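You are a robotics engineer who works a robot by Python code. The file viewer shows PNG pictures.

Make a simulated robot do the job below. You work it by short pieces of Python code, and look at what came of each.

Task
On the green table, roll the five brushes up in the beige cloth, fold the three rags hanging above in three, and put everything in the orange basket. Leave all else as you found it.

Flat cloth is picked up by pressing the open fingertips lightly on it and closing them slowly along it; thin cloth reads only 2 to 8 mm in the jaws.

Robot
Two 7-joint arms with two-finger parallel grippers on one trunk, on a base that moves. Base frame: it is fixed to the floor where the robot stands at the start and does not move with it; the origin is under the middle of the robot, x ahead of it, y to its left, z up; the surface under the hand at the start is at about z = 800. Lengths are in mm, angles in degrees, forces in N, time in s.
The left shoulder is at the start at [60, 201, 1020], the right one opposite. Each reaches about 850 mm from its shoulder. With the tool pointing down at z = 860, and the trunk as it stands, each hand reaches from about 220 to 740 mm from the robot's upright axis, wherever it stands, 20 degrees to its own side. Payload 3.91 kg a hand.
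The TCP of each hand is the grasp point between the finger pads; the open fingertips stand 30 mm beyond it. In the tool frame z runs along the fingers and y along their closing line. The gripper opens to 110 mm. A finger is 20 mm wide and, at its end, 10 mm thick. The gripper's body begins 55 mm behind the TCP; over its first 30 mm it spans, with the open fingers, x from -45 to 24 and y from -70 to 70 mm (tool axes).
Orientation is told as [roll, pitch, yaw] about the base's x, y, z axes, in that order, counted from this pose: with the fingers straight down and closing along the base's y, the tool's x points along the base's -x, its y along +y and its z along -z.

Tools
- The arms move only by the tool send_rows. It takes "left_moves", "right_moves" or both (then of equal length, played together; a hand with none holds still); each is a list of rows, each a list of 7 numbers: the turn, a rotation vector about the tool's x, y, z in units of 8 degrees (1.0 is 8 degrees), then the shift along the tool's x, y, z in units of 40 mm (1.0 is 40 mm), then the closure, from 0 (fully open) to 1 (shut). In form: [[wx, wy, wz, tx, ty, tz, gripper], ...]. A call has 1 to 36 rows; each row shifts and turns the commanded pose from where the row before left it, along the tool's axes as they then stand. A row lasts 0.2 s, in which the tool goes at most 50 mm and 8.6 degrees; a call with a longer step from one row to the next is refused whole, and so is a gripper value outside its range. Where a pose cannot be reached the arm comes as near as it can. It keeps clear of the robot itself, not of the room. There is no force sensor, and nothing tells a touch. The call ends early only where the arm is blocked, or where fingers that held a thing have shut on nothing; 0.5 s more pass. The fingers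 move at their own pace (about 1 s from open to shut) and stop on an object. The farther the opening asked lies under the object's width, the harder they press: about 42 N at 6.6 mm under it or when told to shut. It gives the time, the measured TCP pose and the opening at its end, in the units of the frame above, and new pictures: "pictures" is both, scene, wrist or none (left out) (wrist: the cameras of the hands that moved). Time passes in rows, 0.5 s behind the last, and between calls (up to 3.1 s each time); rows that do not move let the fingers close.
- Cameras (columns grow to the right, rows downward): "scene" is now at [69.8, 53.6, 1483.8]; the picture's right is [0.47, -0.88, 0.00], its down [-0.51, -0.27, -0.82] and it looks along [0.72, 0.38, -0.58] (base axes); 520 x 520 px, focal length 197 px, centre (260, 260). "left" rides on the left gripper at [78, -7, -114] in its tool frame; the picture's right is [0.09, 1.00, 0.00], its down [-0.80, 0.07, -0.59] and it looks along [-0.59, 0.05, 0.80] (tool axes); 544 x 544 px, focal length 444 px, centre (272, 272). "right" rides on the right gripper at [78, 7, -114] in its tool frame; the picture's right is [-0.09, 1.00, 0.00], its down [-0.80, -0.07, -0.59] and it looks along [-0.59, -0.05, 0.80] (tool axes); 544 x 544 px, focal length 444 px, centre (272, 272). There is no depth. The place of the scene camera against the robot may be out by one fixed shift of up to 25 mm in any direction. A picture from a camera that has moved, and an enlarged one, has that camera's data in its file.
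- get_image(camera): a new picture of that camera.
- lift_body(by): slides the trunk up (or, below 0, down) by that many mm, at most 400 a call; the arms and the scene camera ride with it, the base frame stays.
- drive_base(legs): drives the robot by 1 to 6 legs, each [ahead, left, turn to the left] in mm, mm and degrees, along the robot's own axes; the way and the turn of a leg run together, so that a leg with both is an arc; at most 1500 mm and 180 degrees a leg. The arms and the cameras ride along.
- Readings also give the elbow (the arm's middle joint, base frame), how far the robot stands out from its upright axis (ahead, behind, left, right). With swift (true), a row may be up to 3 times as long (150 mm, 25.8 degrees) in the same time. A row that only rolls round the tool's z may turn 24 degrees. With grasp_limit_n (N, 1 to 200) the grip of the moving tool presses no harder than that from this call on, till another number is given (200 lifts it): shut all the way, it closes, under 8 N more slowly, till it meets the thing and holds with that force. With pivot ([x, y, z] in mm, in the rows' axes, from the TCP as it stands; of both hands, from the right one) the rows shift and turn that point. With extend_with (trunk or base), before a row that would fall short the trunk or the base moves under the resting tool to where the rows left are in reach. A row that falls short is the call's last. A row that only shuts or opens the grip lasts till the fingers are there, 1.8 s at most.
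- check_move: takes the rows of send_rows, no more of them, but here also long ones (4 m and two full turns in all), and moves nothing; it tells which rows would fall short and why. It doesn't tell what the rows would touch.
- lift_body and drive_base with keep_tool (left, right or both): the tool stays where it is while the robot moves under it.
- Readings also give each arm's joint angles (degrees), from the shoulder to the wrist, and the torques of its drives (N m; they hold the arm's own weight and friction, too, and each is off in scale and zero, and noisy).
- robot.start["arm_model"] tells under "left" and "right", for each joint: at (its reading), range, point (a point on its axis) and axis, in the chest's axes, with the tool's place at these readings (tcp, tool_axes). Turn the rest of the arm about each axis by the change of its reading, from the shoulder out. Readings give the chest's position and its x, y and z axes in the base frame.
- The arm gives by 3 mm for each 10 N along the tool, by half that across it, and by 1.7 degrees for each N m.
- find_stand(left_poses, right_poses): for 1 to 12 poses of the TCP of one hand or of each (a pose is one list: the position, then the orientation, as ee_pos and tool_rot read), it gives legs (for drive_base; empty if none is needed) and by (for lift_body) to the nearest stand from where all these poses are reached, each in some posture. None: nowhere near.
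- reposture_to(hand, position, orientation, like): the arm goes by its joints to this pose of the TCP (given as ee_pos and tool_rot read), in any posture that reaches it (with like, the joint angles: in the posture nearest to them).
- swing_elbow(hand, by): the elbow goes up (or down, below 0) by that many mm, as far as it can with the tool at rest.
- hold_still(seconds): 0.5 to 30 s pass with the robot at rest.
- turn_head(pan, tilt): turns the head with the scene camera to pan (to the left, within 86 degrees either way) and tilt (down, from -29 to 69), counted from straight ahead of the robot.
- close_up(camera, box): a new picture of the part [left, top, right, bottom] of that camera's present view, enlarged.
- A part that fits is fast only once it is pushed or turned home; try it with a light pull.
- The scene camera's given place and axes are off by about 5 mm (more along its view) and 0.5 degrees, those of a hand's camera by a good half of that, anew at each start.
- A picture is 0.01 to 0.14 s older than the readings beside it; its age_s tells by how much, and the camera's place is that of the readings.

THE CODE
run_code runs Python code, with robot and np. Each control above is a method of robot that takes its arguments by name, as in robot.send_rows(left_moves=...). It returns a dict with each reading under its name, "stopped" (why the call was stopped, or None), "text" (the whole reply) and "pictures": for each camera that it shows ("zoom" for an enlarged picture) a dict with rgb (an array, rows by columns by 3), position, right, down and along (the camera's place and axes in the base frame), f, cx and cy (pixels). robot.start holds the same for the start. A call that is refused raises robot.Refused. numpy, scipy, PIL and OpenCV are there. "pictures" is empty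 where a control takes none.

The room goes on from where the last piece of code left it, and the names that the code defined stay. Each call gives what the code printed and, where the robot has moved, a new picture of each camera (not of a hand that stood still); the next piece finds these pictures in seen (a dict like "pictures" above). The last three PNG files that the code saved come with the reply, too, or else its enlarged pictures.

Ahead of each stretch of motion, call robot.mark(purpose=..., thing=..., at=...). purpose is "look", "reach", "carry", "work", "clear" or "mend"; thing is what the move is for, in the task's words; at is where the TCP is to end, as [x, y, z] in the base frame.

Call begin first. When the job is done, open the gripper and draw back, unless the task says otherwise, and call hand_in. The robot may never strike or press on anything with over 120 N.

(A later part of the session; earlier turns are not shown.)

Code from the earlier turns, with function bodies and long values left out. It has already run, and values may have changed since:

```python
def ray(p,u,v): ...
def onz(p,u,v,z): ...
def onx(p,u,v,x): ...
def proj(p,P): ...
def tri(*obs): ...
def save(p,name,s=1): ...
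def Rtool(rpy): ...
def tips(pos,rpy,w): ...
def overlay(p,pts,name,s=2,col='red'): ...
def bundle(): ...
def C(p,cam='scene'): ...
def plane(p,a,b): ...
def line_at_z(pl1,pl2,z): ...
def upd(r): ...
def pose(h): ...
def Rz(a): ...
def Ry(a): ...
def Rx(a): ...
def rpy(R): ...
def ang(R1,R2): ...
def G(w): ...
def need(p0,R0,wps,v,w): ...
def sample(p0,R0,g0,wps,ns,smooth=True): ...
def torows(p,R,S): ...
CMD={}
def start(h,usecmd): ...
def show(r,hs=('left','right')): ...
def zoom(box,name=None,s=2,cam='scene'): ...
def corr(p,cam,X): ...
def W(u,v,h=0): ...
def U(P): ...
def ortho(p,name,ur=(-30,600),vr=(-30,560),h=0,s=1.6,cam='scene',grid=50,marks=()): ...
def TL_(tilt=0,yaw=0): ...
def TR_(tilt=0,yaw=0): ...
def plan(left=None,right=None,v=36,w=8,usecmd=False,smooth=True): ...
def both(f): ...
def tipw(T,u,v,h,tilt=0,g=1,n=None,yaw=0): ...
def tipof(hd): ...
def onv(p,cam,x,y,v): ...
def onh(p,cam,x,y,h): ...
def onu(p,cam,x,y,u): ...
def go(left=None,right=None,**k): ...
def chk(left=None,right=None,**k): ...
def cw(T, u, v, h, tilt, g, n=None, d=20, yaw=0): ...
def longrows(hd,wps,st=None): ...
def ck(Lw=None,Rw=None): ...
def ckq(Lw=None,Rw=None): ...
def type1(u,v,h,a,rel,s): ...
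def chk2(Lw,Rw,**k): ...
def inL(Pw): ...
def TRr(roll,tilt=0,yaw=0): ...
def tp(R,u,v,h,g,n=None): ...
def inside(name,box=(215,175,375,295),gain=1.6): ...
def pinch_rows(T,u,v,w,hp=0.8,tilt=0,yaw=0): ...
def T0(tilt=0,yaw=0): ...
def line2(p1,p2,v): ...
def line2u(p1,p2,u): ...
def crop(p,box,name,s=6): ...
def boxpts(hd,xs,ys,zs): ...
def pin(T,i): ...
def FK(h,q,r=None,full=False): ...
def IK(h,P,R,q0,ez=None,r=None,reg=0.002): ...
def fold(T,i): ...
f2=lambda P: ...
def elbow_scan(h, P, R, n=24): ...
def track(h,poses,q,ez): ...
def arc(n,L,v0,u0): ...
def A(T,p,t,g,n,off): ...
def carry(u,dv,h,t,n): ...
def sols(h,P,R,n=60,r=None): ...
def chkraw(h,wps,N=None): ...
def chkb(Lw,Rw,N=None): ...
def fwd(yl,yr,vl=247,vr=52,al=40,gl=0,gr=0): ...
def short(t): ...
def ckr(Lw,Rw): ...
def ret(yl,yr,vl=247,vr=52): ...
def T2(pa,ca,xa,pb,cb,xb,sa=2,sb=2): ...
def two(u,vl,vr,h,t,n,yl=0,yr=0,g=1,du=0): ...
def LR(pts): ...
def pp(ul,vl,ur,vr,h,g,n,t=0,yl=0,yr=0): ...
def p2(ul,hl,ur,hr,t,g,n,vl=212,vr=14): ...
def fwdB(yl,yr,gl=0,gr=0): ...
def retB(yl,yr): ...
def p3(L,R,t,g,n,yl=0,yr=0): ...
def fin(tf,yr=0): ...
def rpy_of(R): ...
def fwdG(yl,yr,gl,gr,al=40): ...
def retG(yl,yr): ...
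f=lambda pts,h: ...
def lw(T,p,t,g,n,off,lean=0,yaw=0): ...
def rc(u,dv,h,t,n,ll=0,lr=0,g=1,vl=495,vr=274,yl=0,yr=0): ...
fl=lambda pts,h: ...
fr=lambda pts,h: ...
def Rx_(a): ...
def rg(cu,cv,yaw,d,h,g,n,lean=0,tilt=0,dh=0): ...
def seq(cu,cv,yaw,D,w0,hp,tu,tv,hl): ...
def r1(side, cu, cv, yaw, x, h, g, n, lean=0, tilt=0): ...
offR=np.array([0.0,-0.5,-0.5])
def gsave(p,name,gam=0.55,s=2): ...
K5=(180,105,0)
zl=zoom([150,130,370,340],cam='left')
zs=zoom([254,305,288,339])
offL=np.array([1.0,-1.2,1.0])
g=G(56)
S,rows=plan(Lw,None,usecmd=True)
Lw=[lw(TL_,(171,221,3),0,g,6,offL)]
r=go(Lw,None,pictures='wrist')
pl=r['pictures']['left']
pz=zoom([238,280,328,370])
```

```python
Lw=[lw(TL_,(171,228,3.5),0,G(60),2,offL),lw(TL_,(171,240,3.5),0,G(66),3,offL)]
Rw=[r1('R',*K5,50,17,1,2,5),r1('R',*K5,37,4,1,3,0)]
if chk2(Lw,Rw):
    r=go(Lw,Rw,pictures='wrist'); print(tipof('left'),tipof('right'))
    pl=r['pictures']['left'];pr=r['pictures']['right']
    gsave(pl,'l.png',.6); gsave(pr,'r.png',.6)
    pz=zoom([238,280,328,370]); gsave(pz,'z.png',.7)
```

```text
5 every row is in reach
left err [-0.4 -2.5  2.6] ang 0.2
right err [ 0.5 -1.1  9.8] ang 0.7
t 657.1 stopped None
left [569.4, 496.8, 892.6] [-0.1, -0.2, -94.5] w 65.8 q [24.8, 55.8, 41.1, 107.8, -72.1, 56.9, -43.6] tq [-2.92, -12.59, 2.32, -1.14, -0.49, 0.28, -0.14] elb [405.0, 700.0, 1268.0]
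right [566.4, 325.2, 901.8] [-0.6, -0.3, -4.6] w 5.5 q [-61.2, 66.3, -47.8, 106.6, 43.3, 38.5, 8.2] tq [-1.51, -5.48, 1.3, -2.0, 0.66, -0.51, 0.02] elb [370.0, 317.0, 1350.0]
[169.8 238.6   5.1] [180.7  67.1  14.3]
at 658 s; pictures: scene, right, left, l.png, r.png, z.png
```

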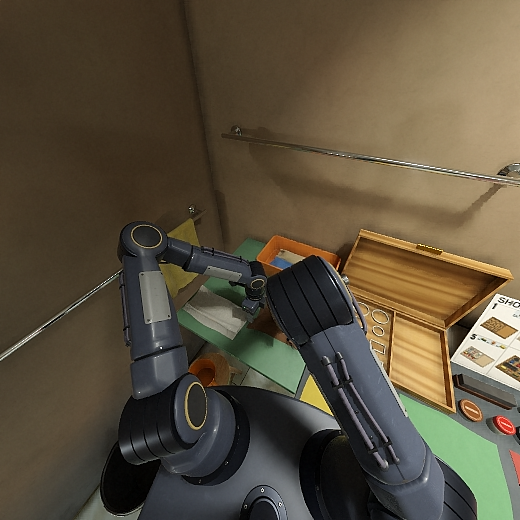

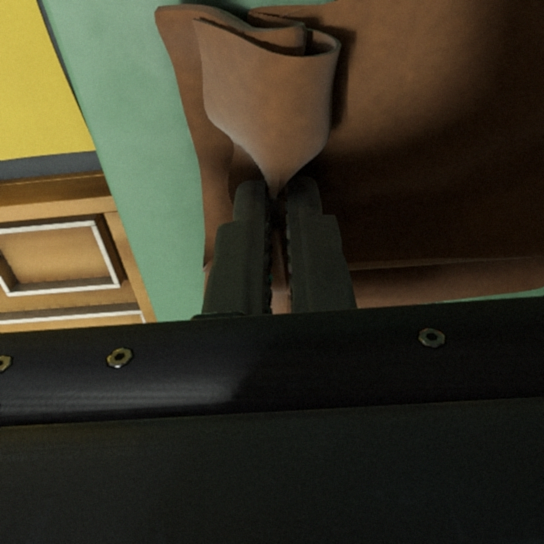

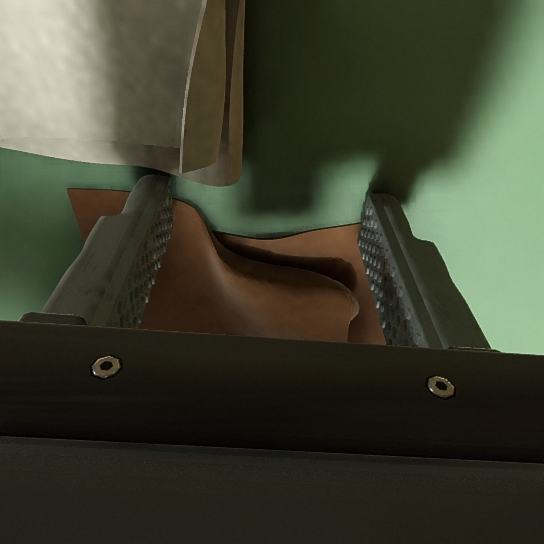

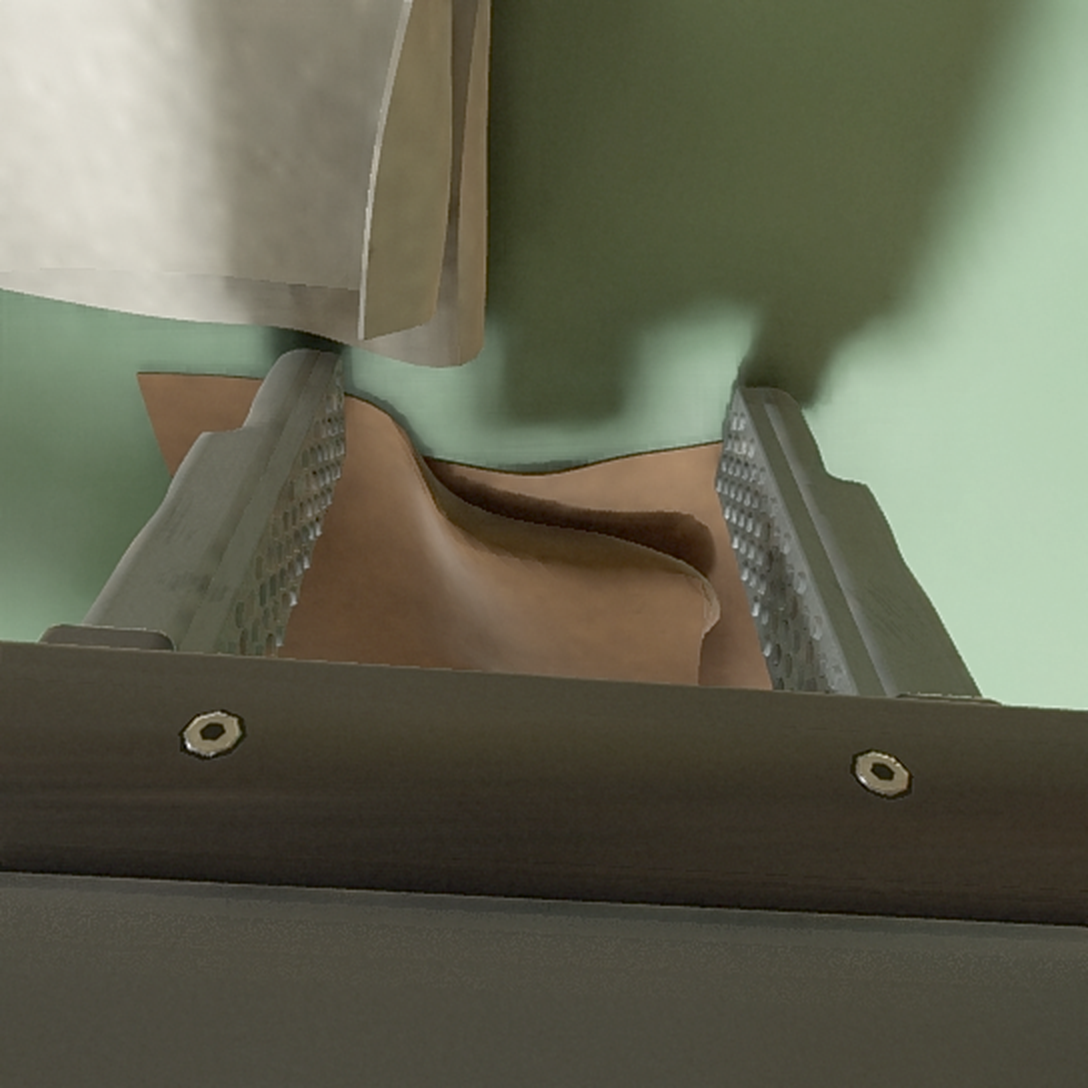

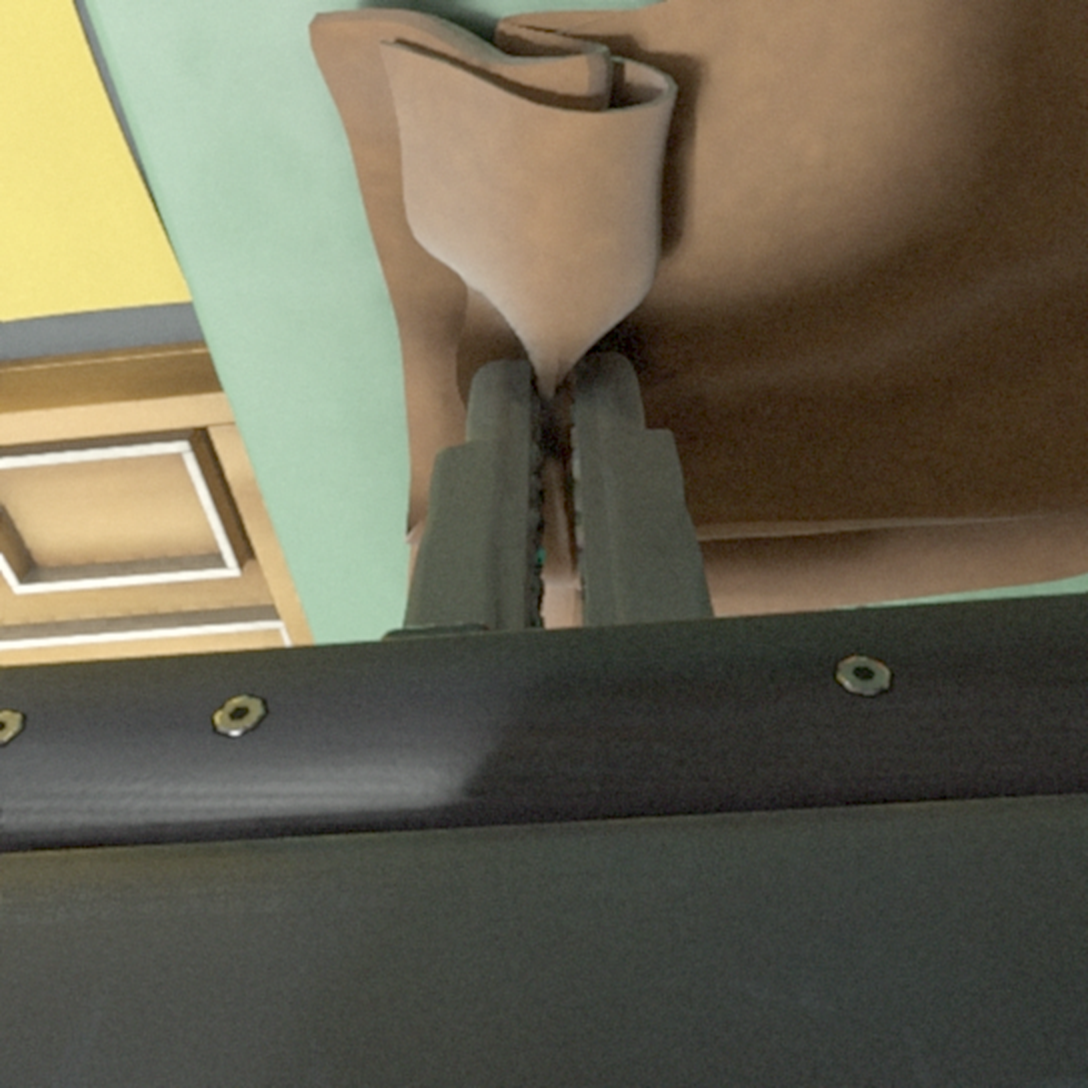

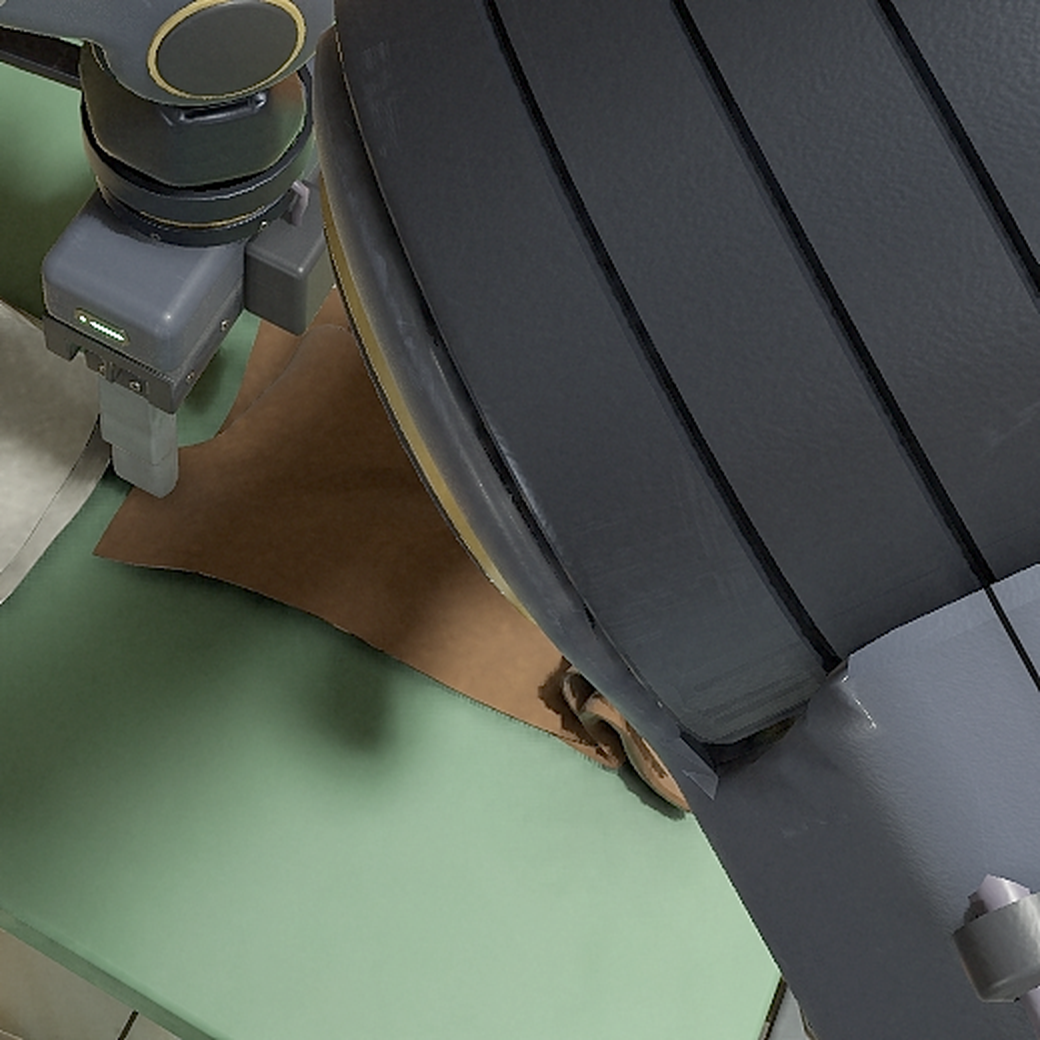

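```python
Lw=[lw(TL_,(171,238,3.5),0,G(66),n,offL) for n in (1,2,2,3,1)]
Rw=[r1('R',*K5,38,12,1,1,0),r1('R',*K5,40,5,G(16),2,0),r1('R',*K5,48,2.5,G(30),2,0),r1('R',*K5,64,2.5,G(58),3,0),r1('R',*K5,64,2.5,G(58),1,0)]
if chk2(Lw,Rw):
    r=go(Lw,Rw,pictures='wrist'); print(tipof('left'),tipof('right'))
    pl=r['pictures']['left'];pr=r['pictures']['right']
    gsave(pl,'l.png',.6); gsave(pr,'r.png',.6)
    pz=zoom([238,280,328,370]); gsave(pz,'z.png',.7)
```

```text
9 every row is in reach
left err [ 0.1 -0.4  2.3] ang 0.2
right err [0.4 1.7 2.7] ang 0.2
t 660.2 stopped None
left [569.7, 496.9, 892.3] [-0.2, 0.1, -94.6] w 65.8 q [24.5, 55.9, 40.9, 108.0, -72.4, 57.0, -43.2] tq [-4.14, -11.05, 3.36, -1.33, -0.11, -0.38, 0.03] elb [406.0, 699.0, 1269.0]
right [564.1, 301.1, 893.2] [-0.2, 0.1, -4.5] w 57.7 q [-58.3, 65.1, -47.2, 110.4, 45.6, 35.1, 2.4] tq [-2.07, -10.83, -2.0, -1.13, -0.12, -0.03, -0.05] elb [384.0, 308.0, 1354.0]
[170.  238.9   4.8] [180.2  43.1   5.7]
at 660 s; pictures: scene, right, l.png, r.png, z.png
```

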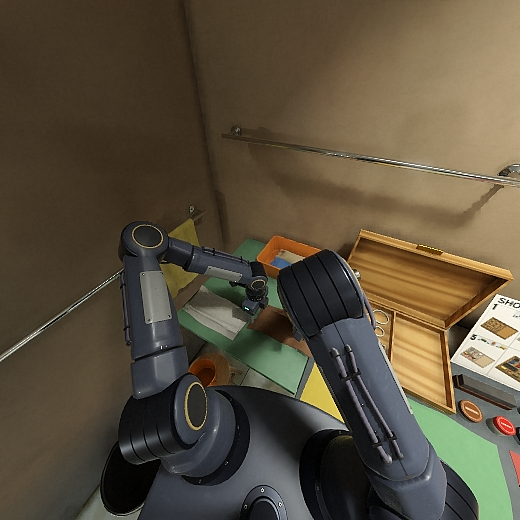

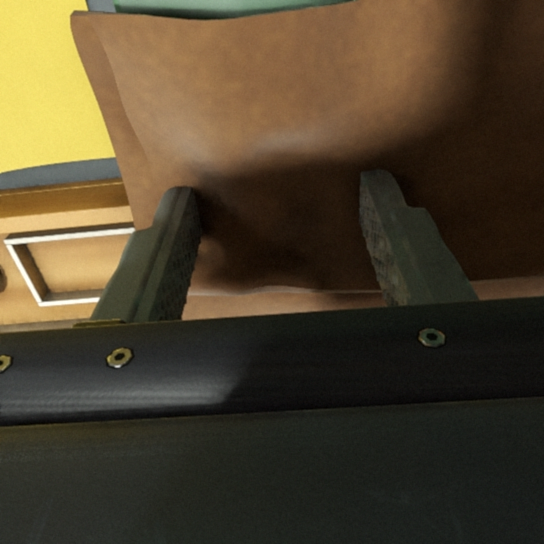

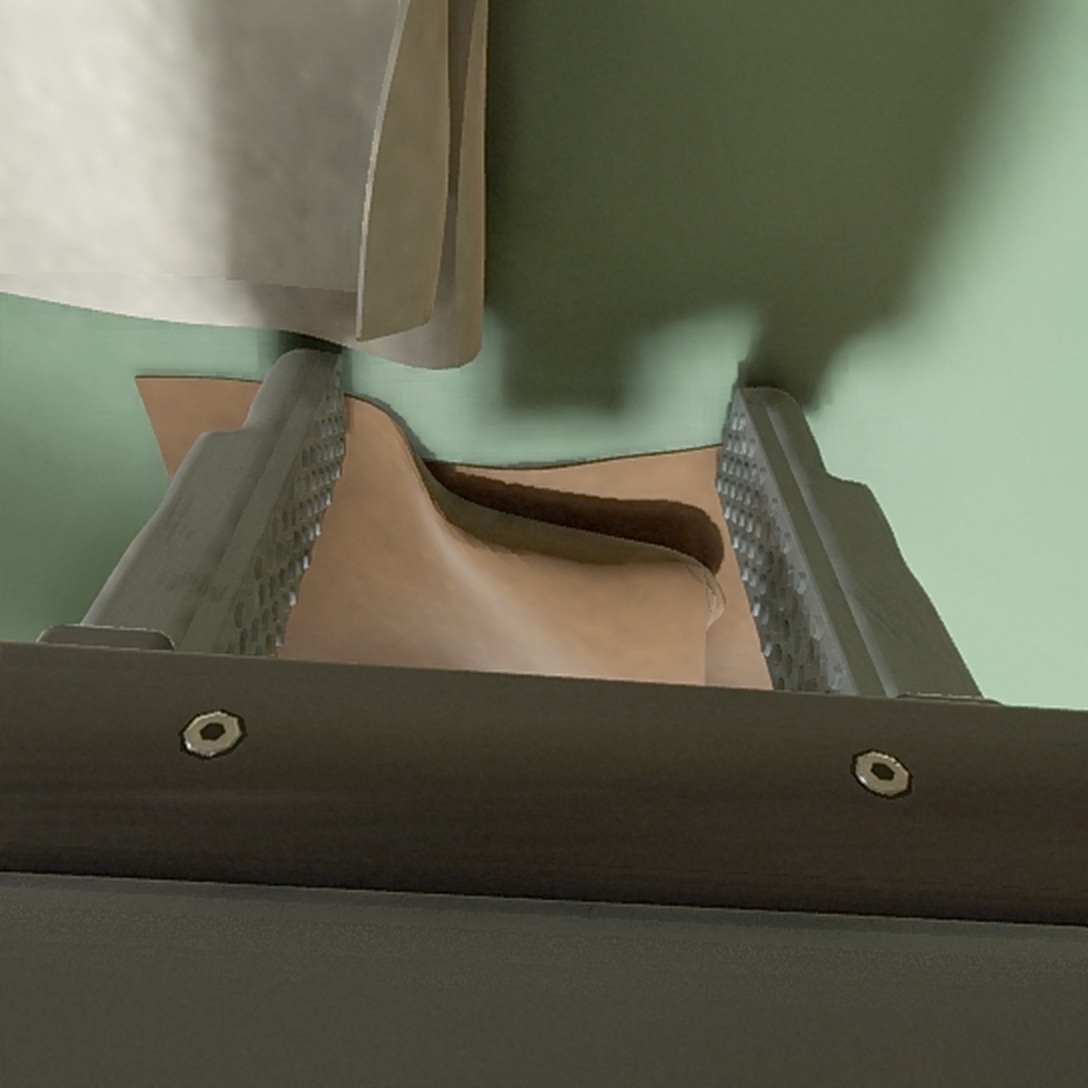

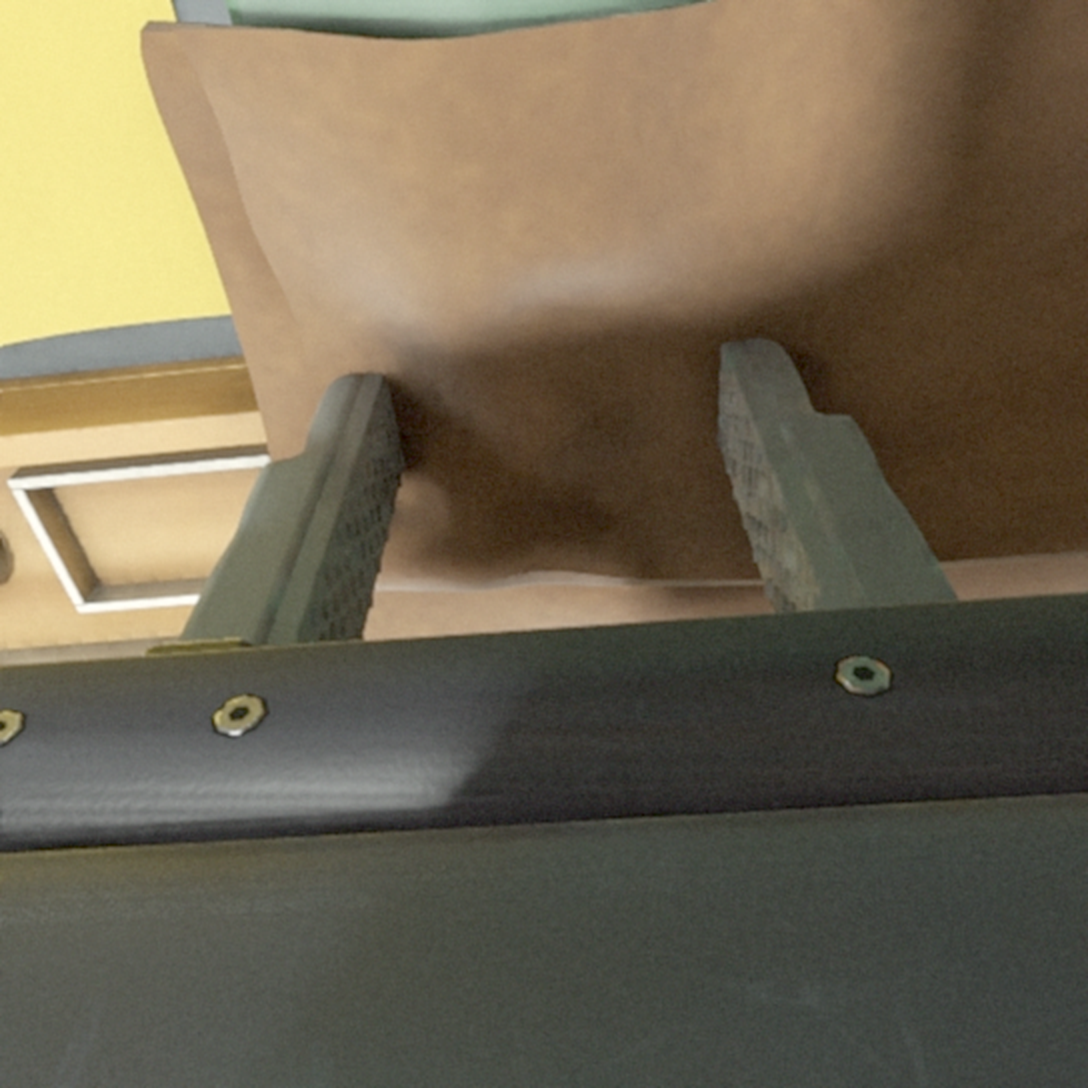

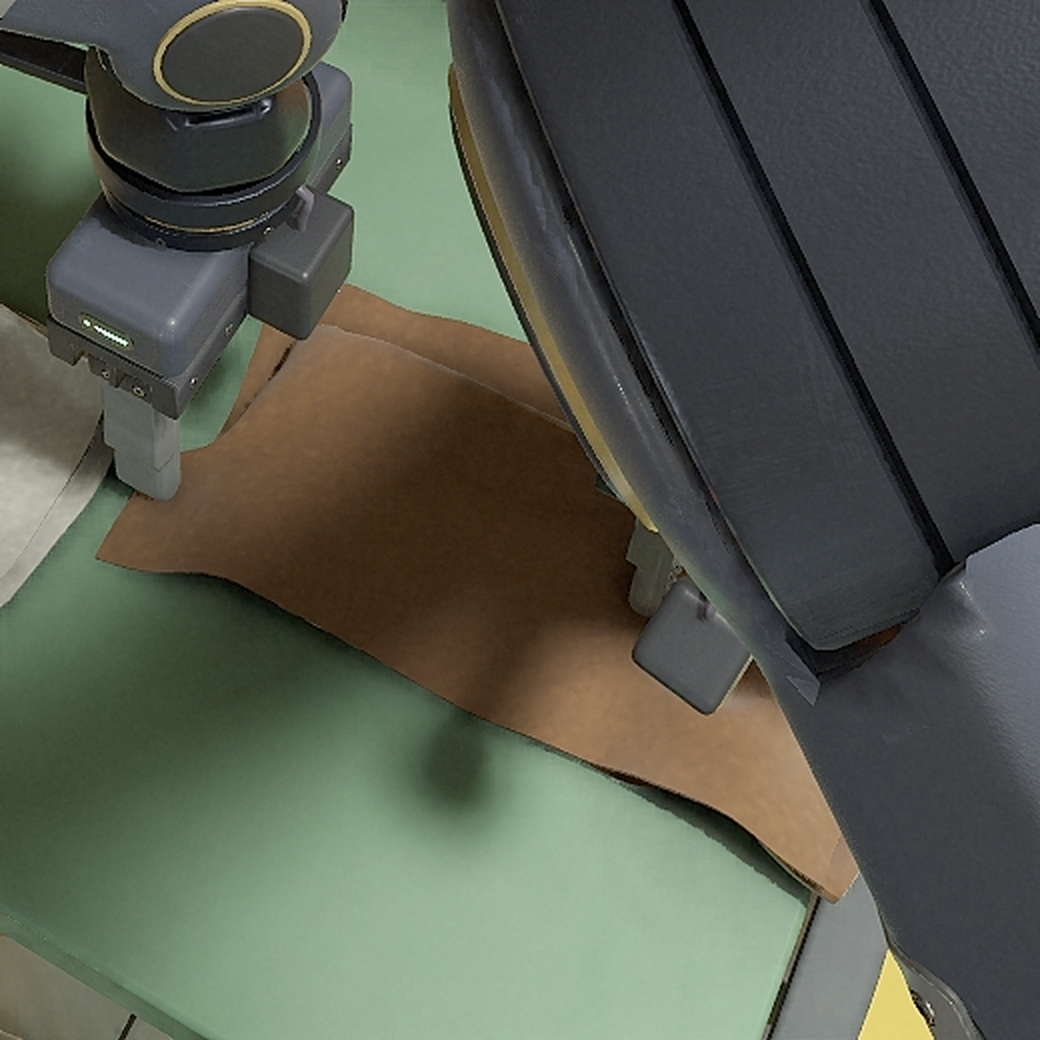

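```python
print(offL,offR)
print(U(tipof('L')) if False else '')
```

```text
[ 1.  -1.2  1. ] [ 0.  -0.5 -0.5]
at 660 s; pictures: none, as the robot has not moved
```

```python
print(tipof('left'),tipof('right'))
z=zoom([238,280,328,370],'z.png',2)
ortho(z,'o.png',ur=(60,300),vr=(-50,300),h=5,s=3,grid=25)
s=robot.get_image(camera='scene')['pictures']['scene']; save(s,'s.png',2)
```

```text
[170.  238.9   4.8] [180.2  43.1   5.7]
at 660 s; pictures: z.png, o.png, s.png
```

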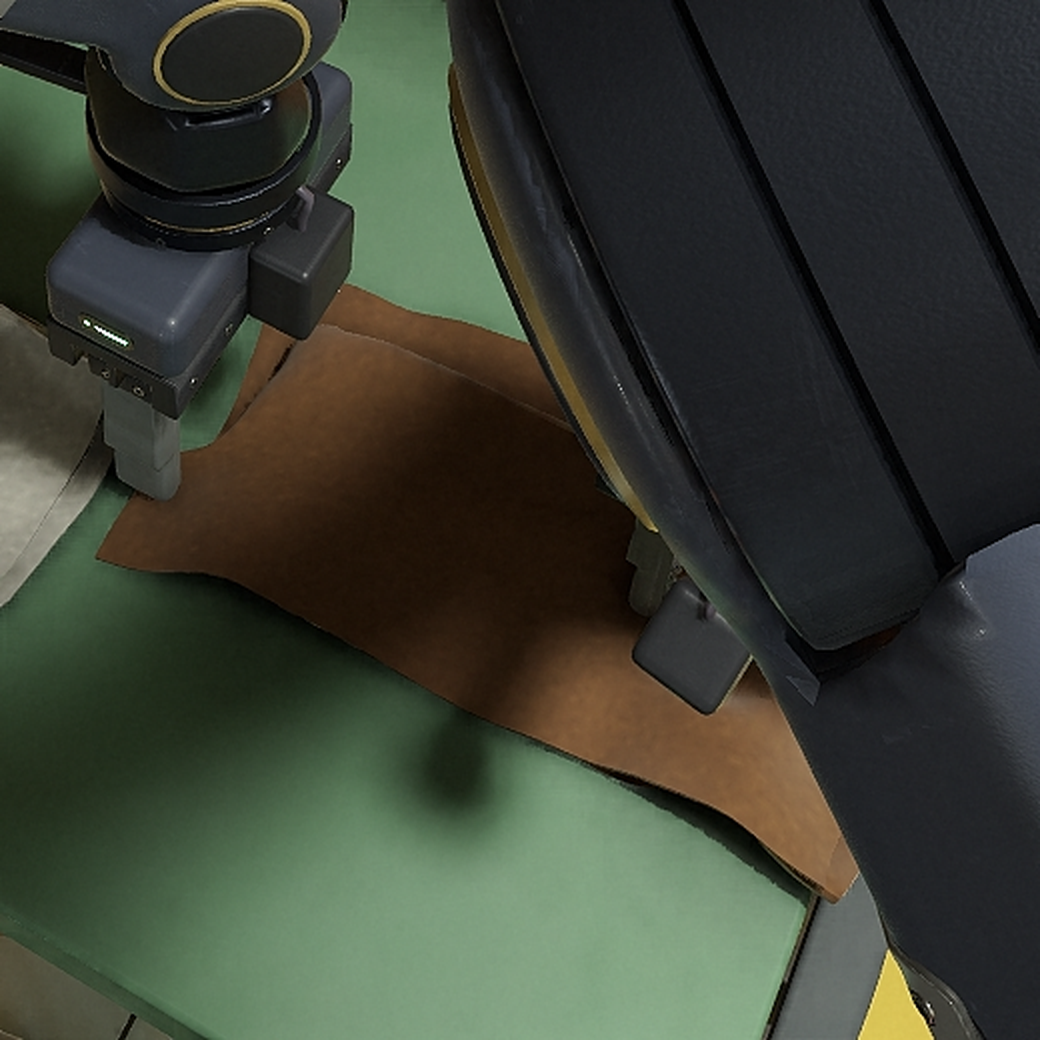

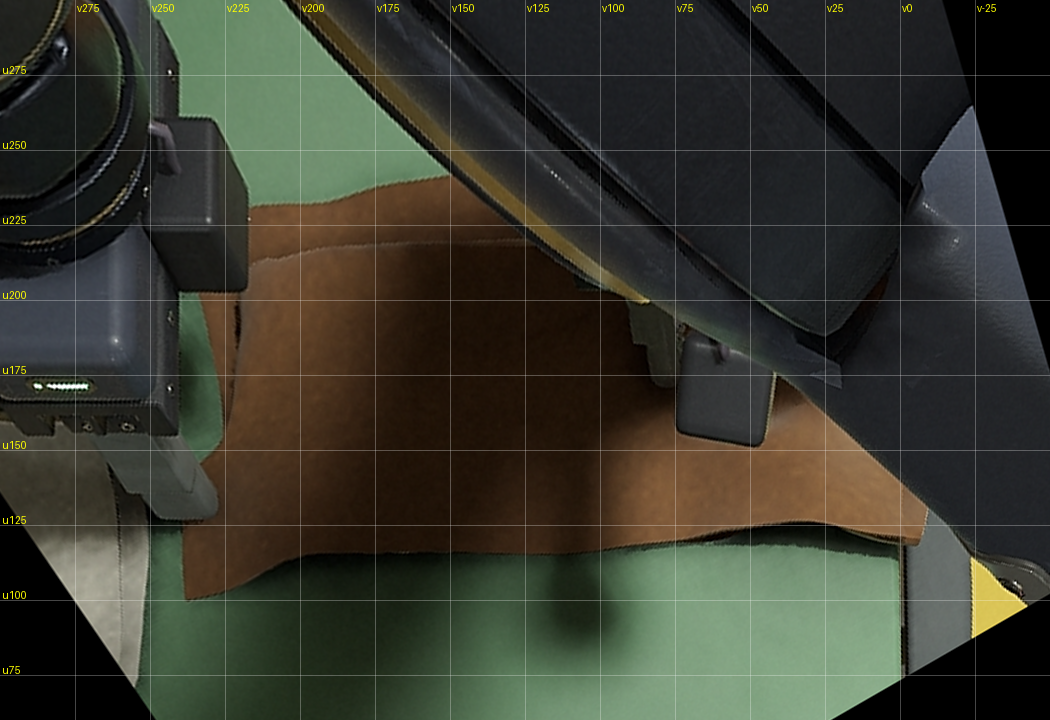

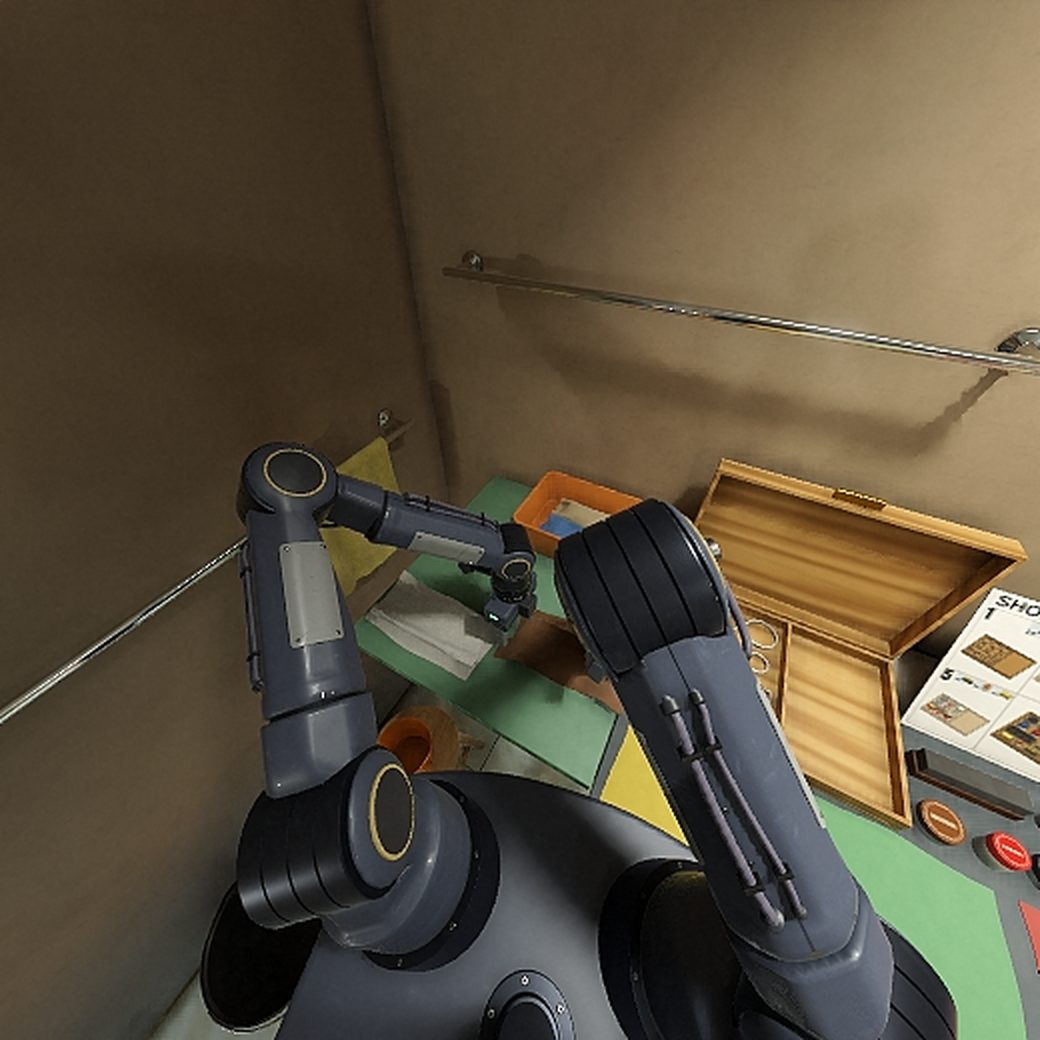

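```python
Lw=[lw(TL_,(170,239,22),0,G(66),3,offL), lw(TL_,(145,212,52),0,G(52),4,offL), lw(TL_,(128,188,45),0,G(40),5,offL)]
Rw=[lw(TR_,(180,43,24),0,G(58),3,offR,0,-90), lw(TR_,(152,35,55),0,G(50),4,offR,0,-48), lw(TR_,(130,28,45),0,G(40),5,offR,0,0)]
print(ang(Rw[0][1],CMD['right'][1]), ang(Lw[0][1],CMD['left'][1]))
if chk2(Lw,Rw):
    robot.mark(purpose='reach',thing='brown rag',at=list(map(float,Lw[-1][0])))
    r=go(Lw,Rw,pictures='both')
    pl=r['pictures']['left']; pr=r['pictures']['right']
    gsave(pl,'l.png',0.7); gsave(pr,'r.png',0.7)
    z=zoom([238,280,328,370],'z.png',2)
    print(tipof('left'),tipof('right'))
```

```text
8.052445924564593e-15 7.938580512151861e-15
14 every row is in reach
left err [-0.4 -0.3 -0.3] ang 0.2
right err [ 0.   0.4 -0.3] ang 0.2
t 663.8 stopped None
left [522.4, 450.6, 931.2] [0.1, -0.1, -94.5] w 39.8 q [20.2, 49.7, 44.9, 118.3, -69.5, 57.3, -32.5] tq [-4.23, -12.08, 4.48, -2.47, 0.02, 0.01, -0.02] elb [397.0, 682.0, 1306.0]
right [512.9, 290.9, 932.7] [0.1, 0.2, 85.3] w 38.9 q [-54.1, 47.3, -31.9, 120.4, 11.5, 27.8, -56.2] tq [-3.71, -11.25, -0.87, -3.2, 0.01, -0.01, 0.0] elb [385.0, 221.0, 1415.0]
[126.7 188.8  43.7] [129.9  28.8  45.2]
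at 664 s; pictures: scene, right, left, l.png, r.png, z.png
```

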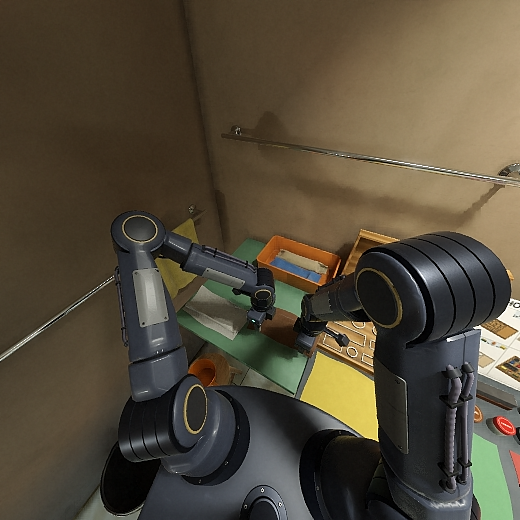

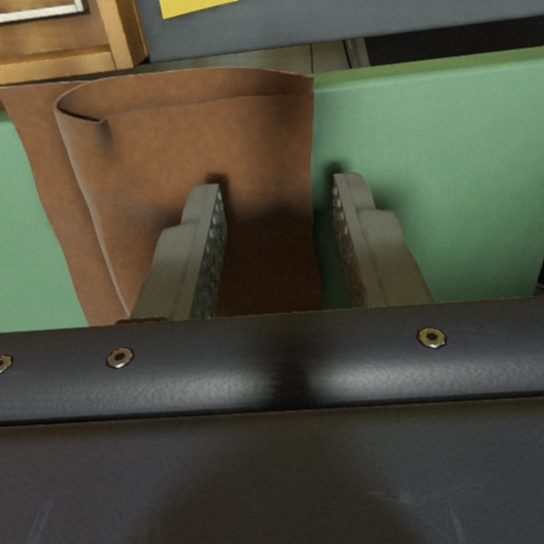

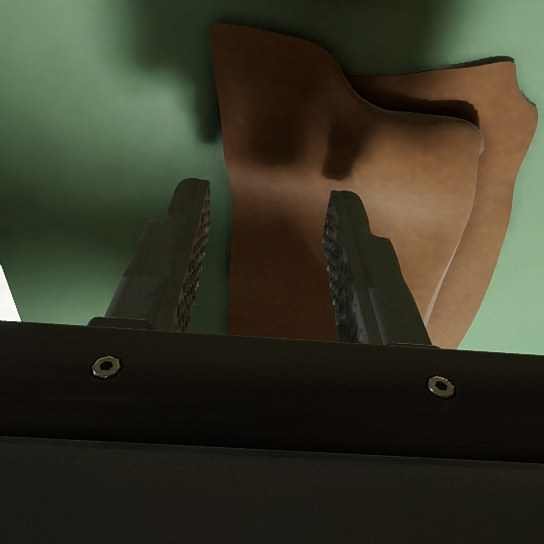

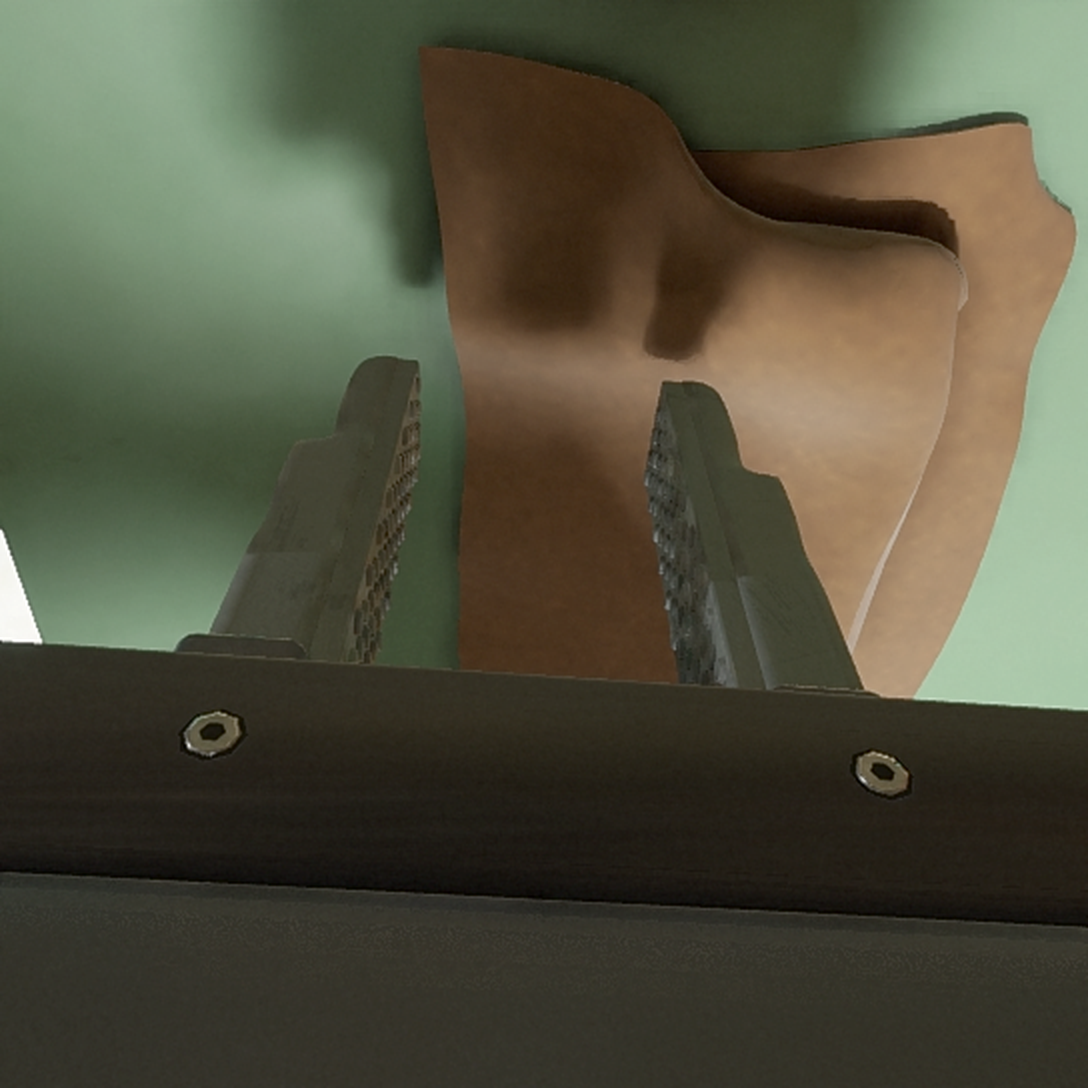

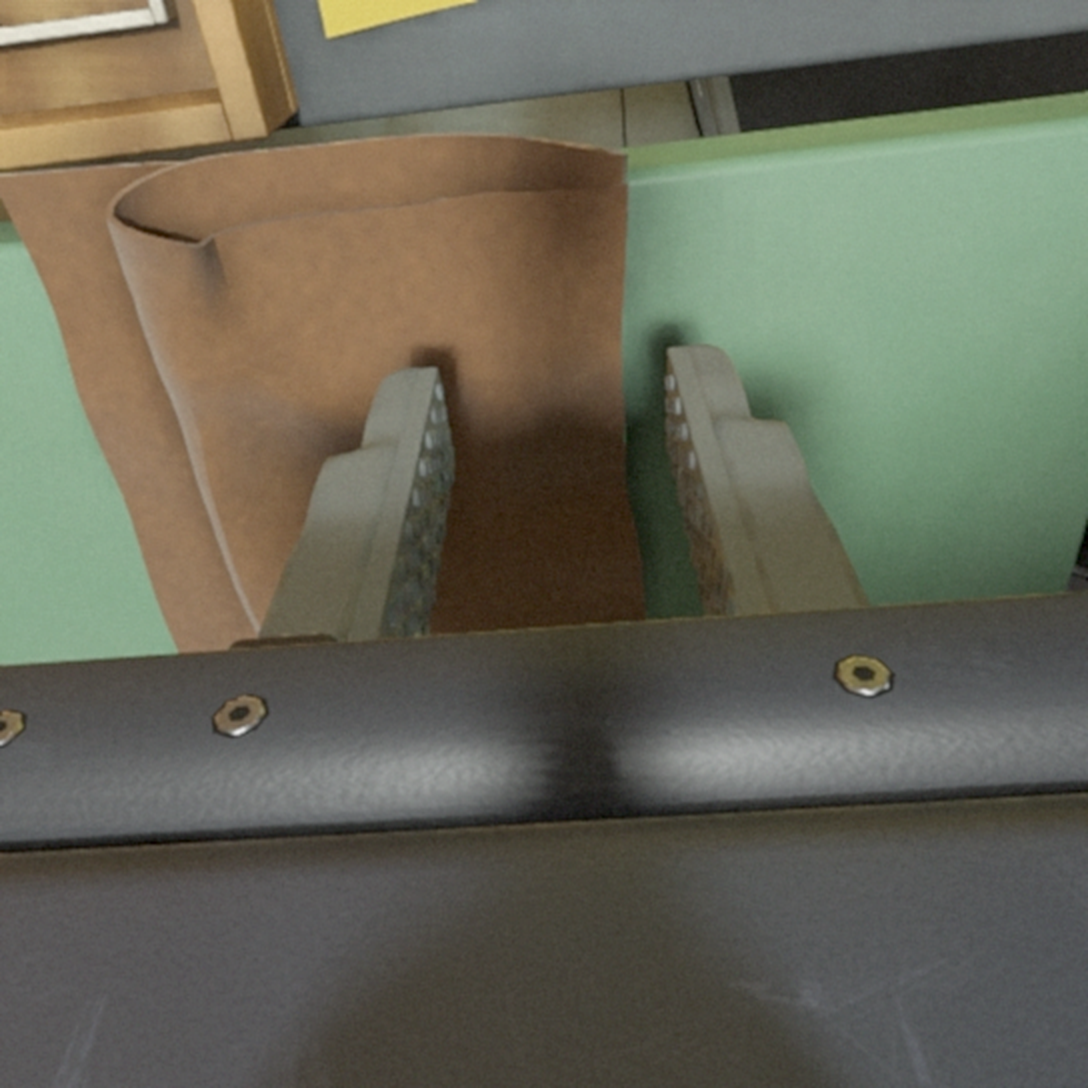

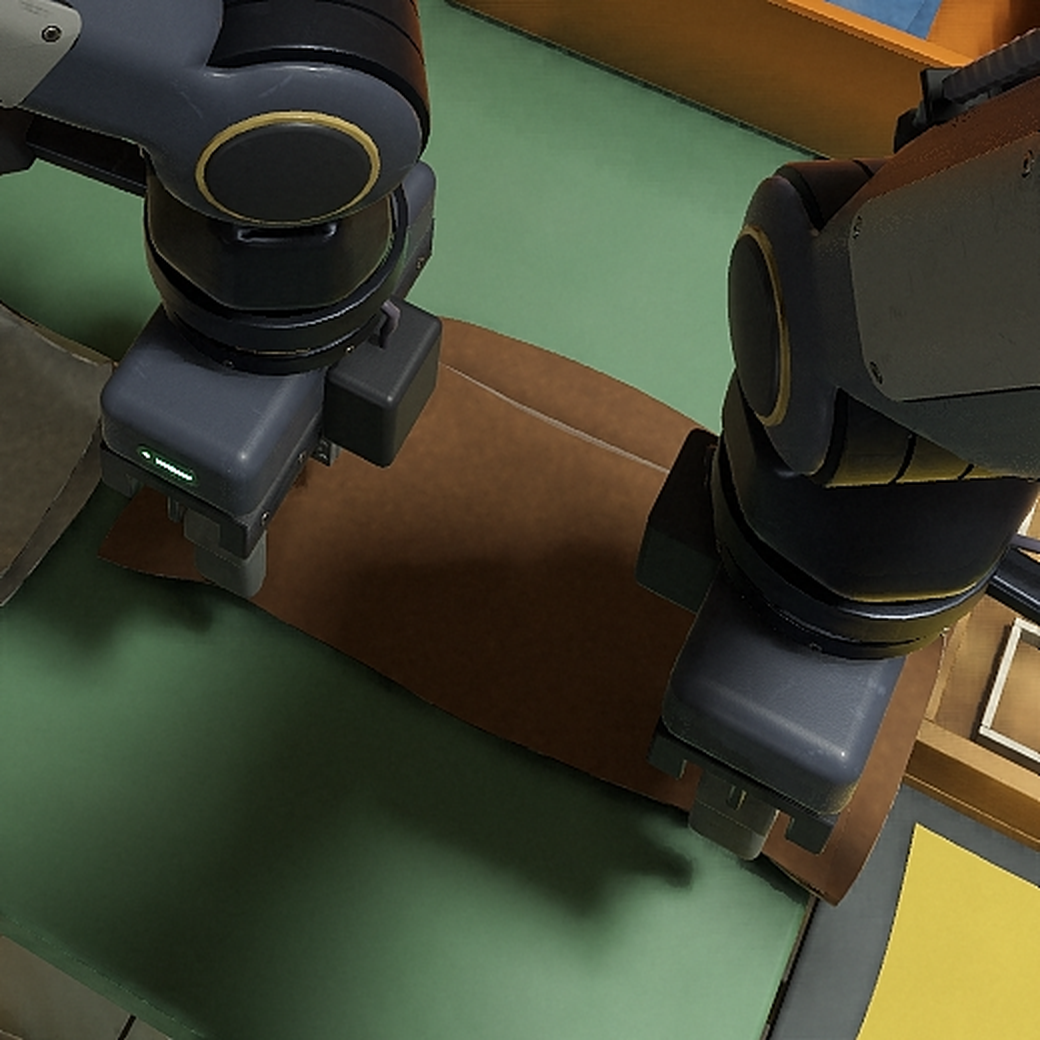

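```python
print('L hem',fl([(420,47),(440,240),(465,400),(462,520),(458,660)],6))
print('L top left edge',fl([(640,95),(700,170),(760,215),(940,240),(965,280)],8))
print('L bottom',fl([(700,152),(860,145),(1025,122),(1075,215),(1020,450),(920,690)],1))
print('R hem',fr([(628,155),(628,190),(622,330),(628,480),(645,610)],7))
print('R top edge',fr([(520,188),(350,208),(205,242),(115,215)],10))
print('R mid edge',fr([(450,135),(200,157),(10,175)],2))
ortho(pl,'ol.png',ur=(70,270),vr=(120,270),h=5,s=5,cam='left',grid=10)
ortho(pr,'or.png',ur=(70,270),vr=(-40,110),h=5,s=5,cam='right',grid=10)
z2=zoom([250,318,310,366],'z2.png',2)
```

```text
L hem [[102.0, 240.0], [106.0, 207.0], [112.0, 173.0], [113.0, 141.0], [113.0, 94.0]]
L top left edge [[141.0, 236.0], [154.0, 225.0], [167.0, 218.0], [202.0, 217.0], [210.0, 209.0]]
L bottom [[155.0, 227.0], [184.0, 231.0], [214.0, 237.0], [231.0, 222.0], [242.0, 169.0], [246.0, 89.0]]
R hem [[113.0, -4.0], [113.0, 3.0], [115.0, 31.0], [115.0, 70.0], [113.0, 111.0]]
R top edge [[134.0, -0.0], [167.0, 0.0], [197.0, 4.0], [213.0, -3.0]]
R mid edge [[146.0, -10.0], [196.0, -10.0], [234.0, -11.0]]
at 664 s; pictures: ol.png, or.png, z2.png
```

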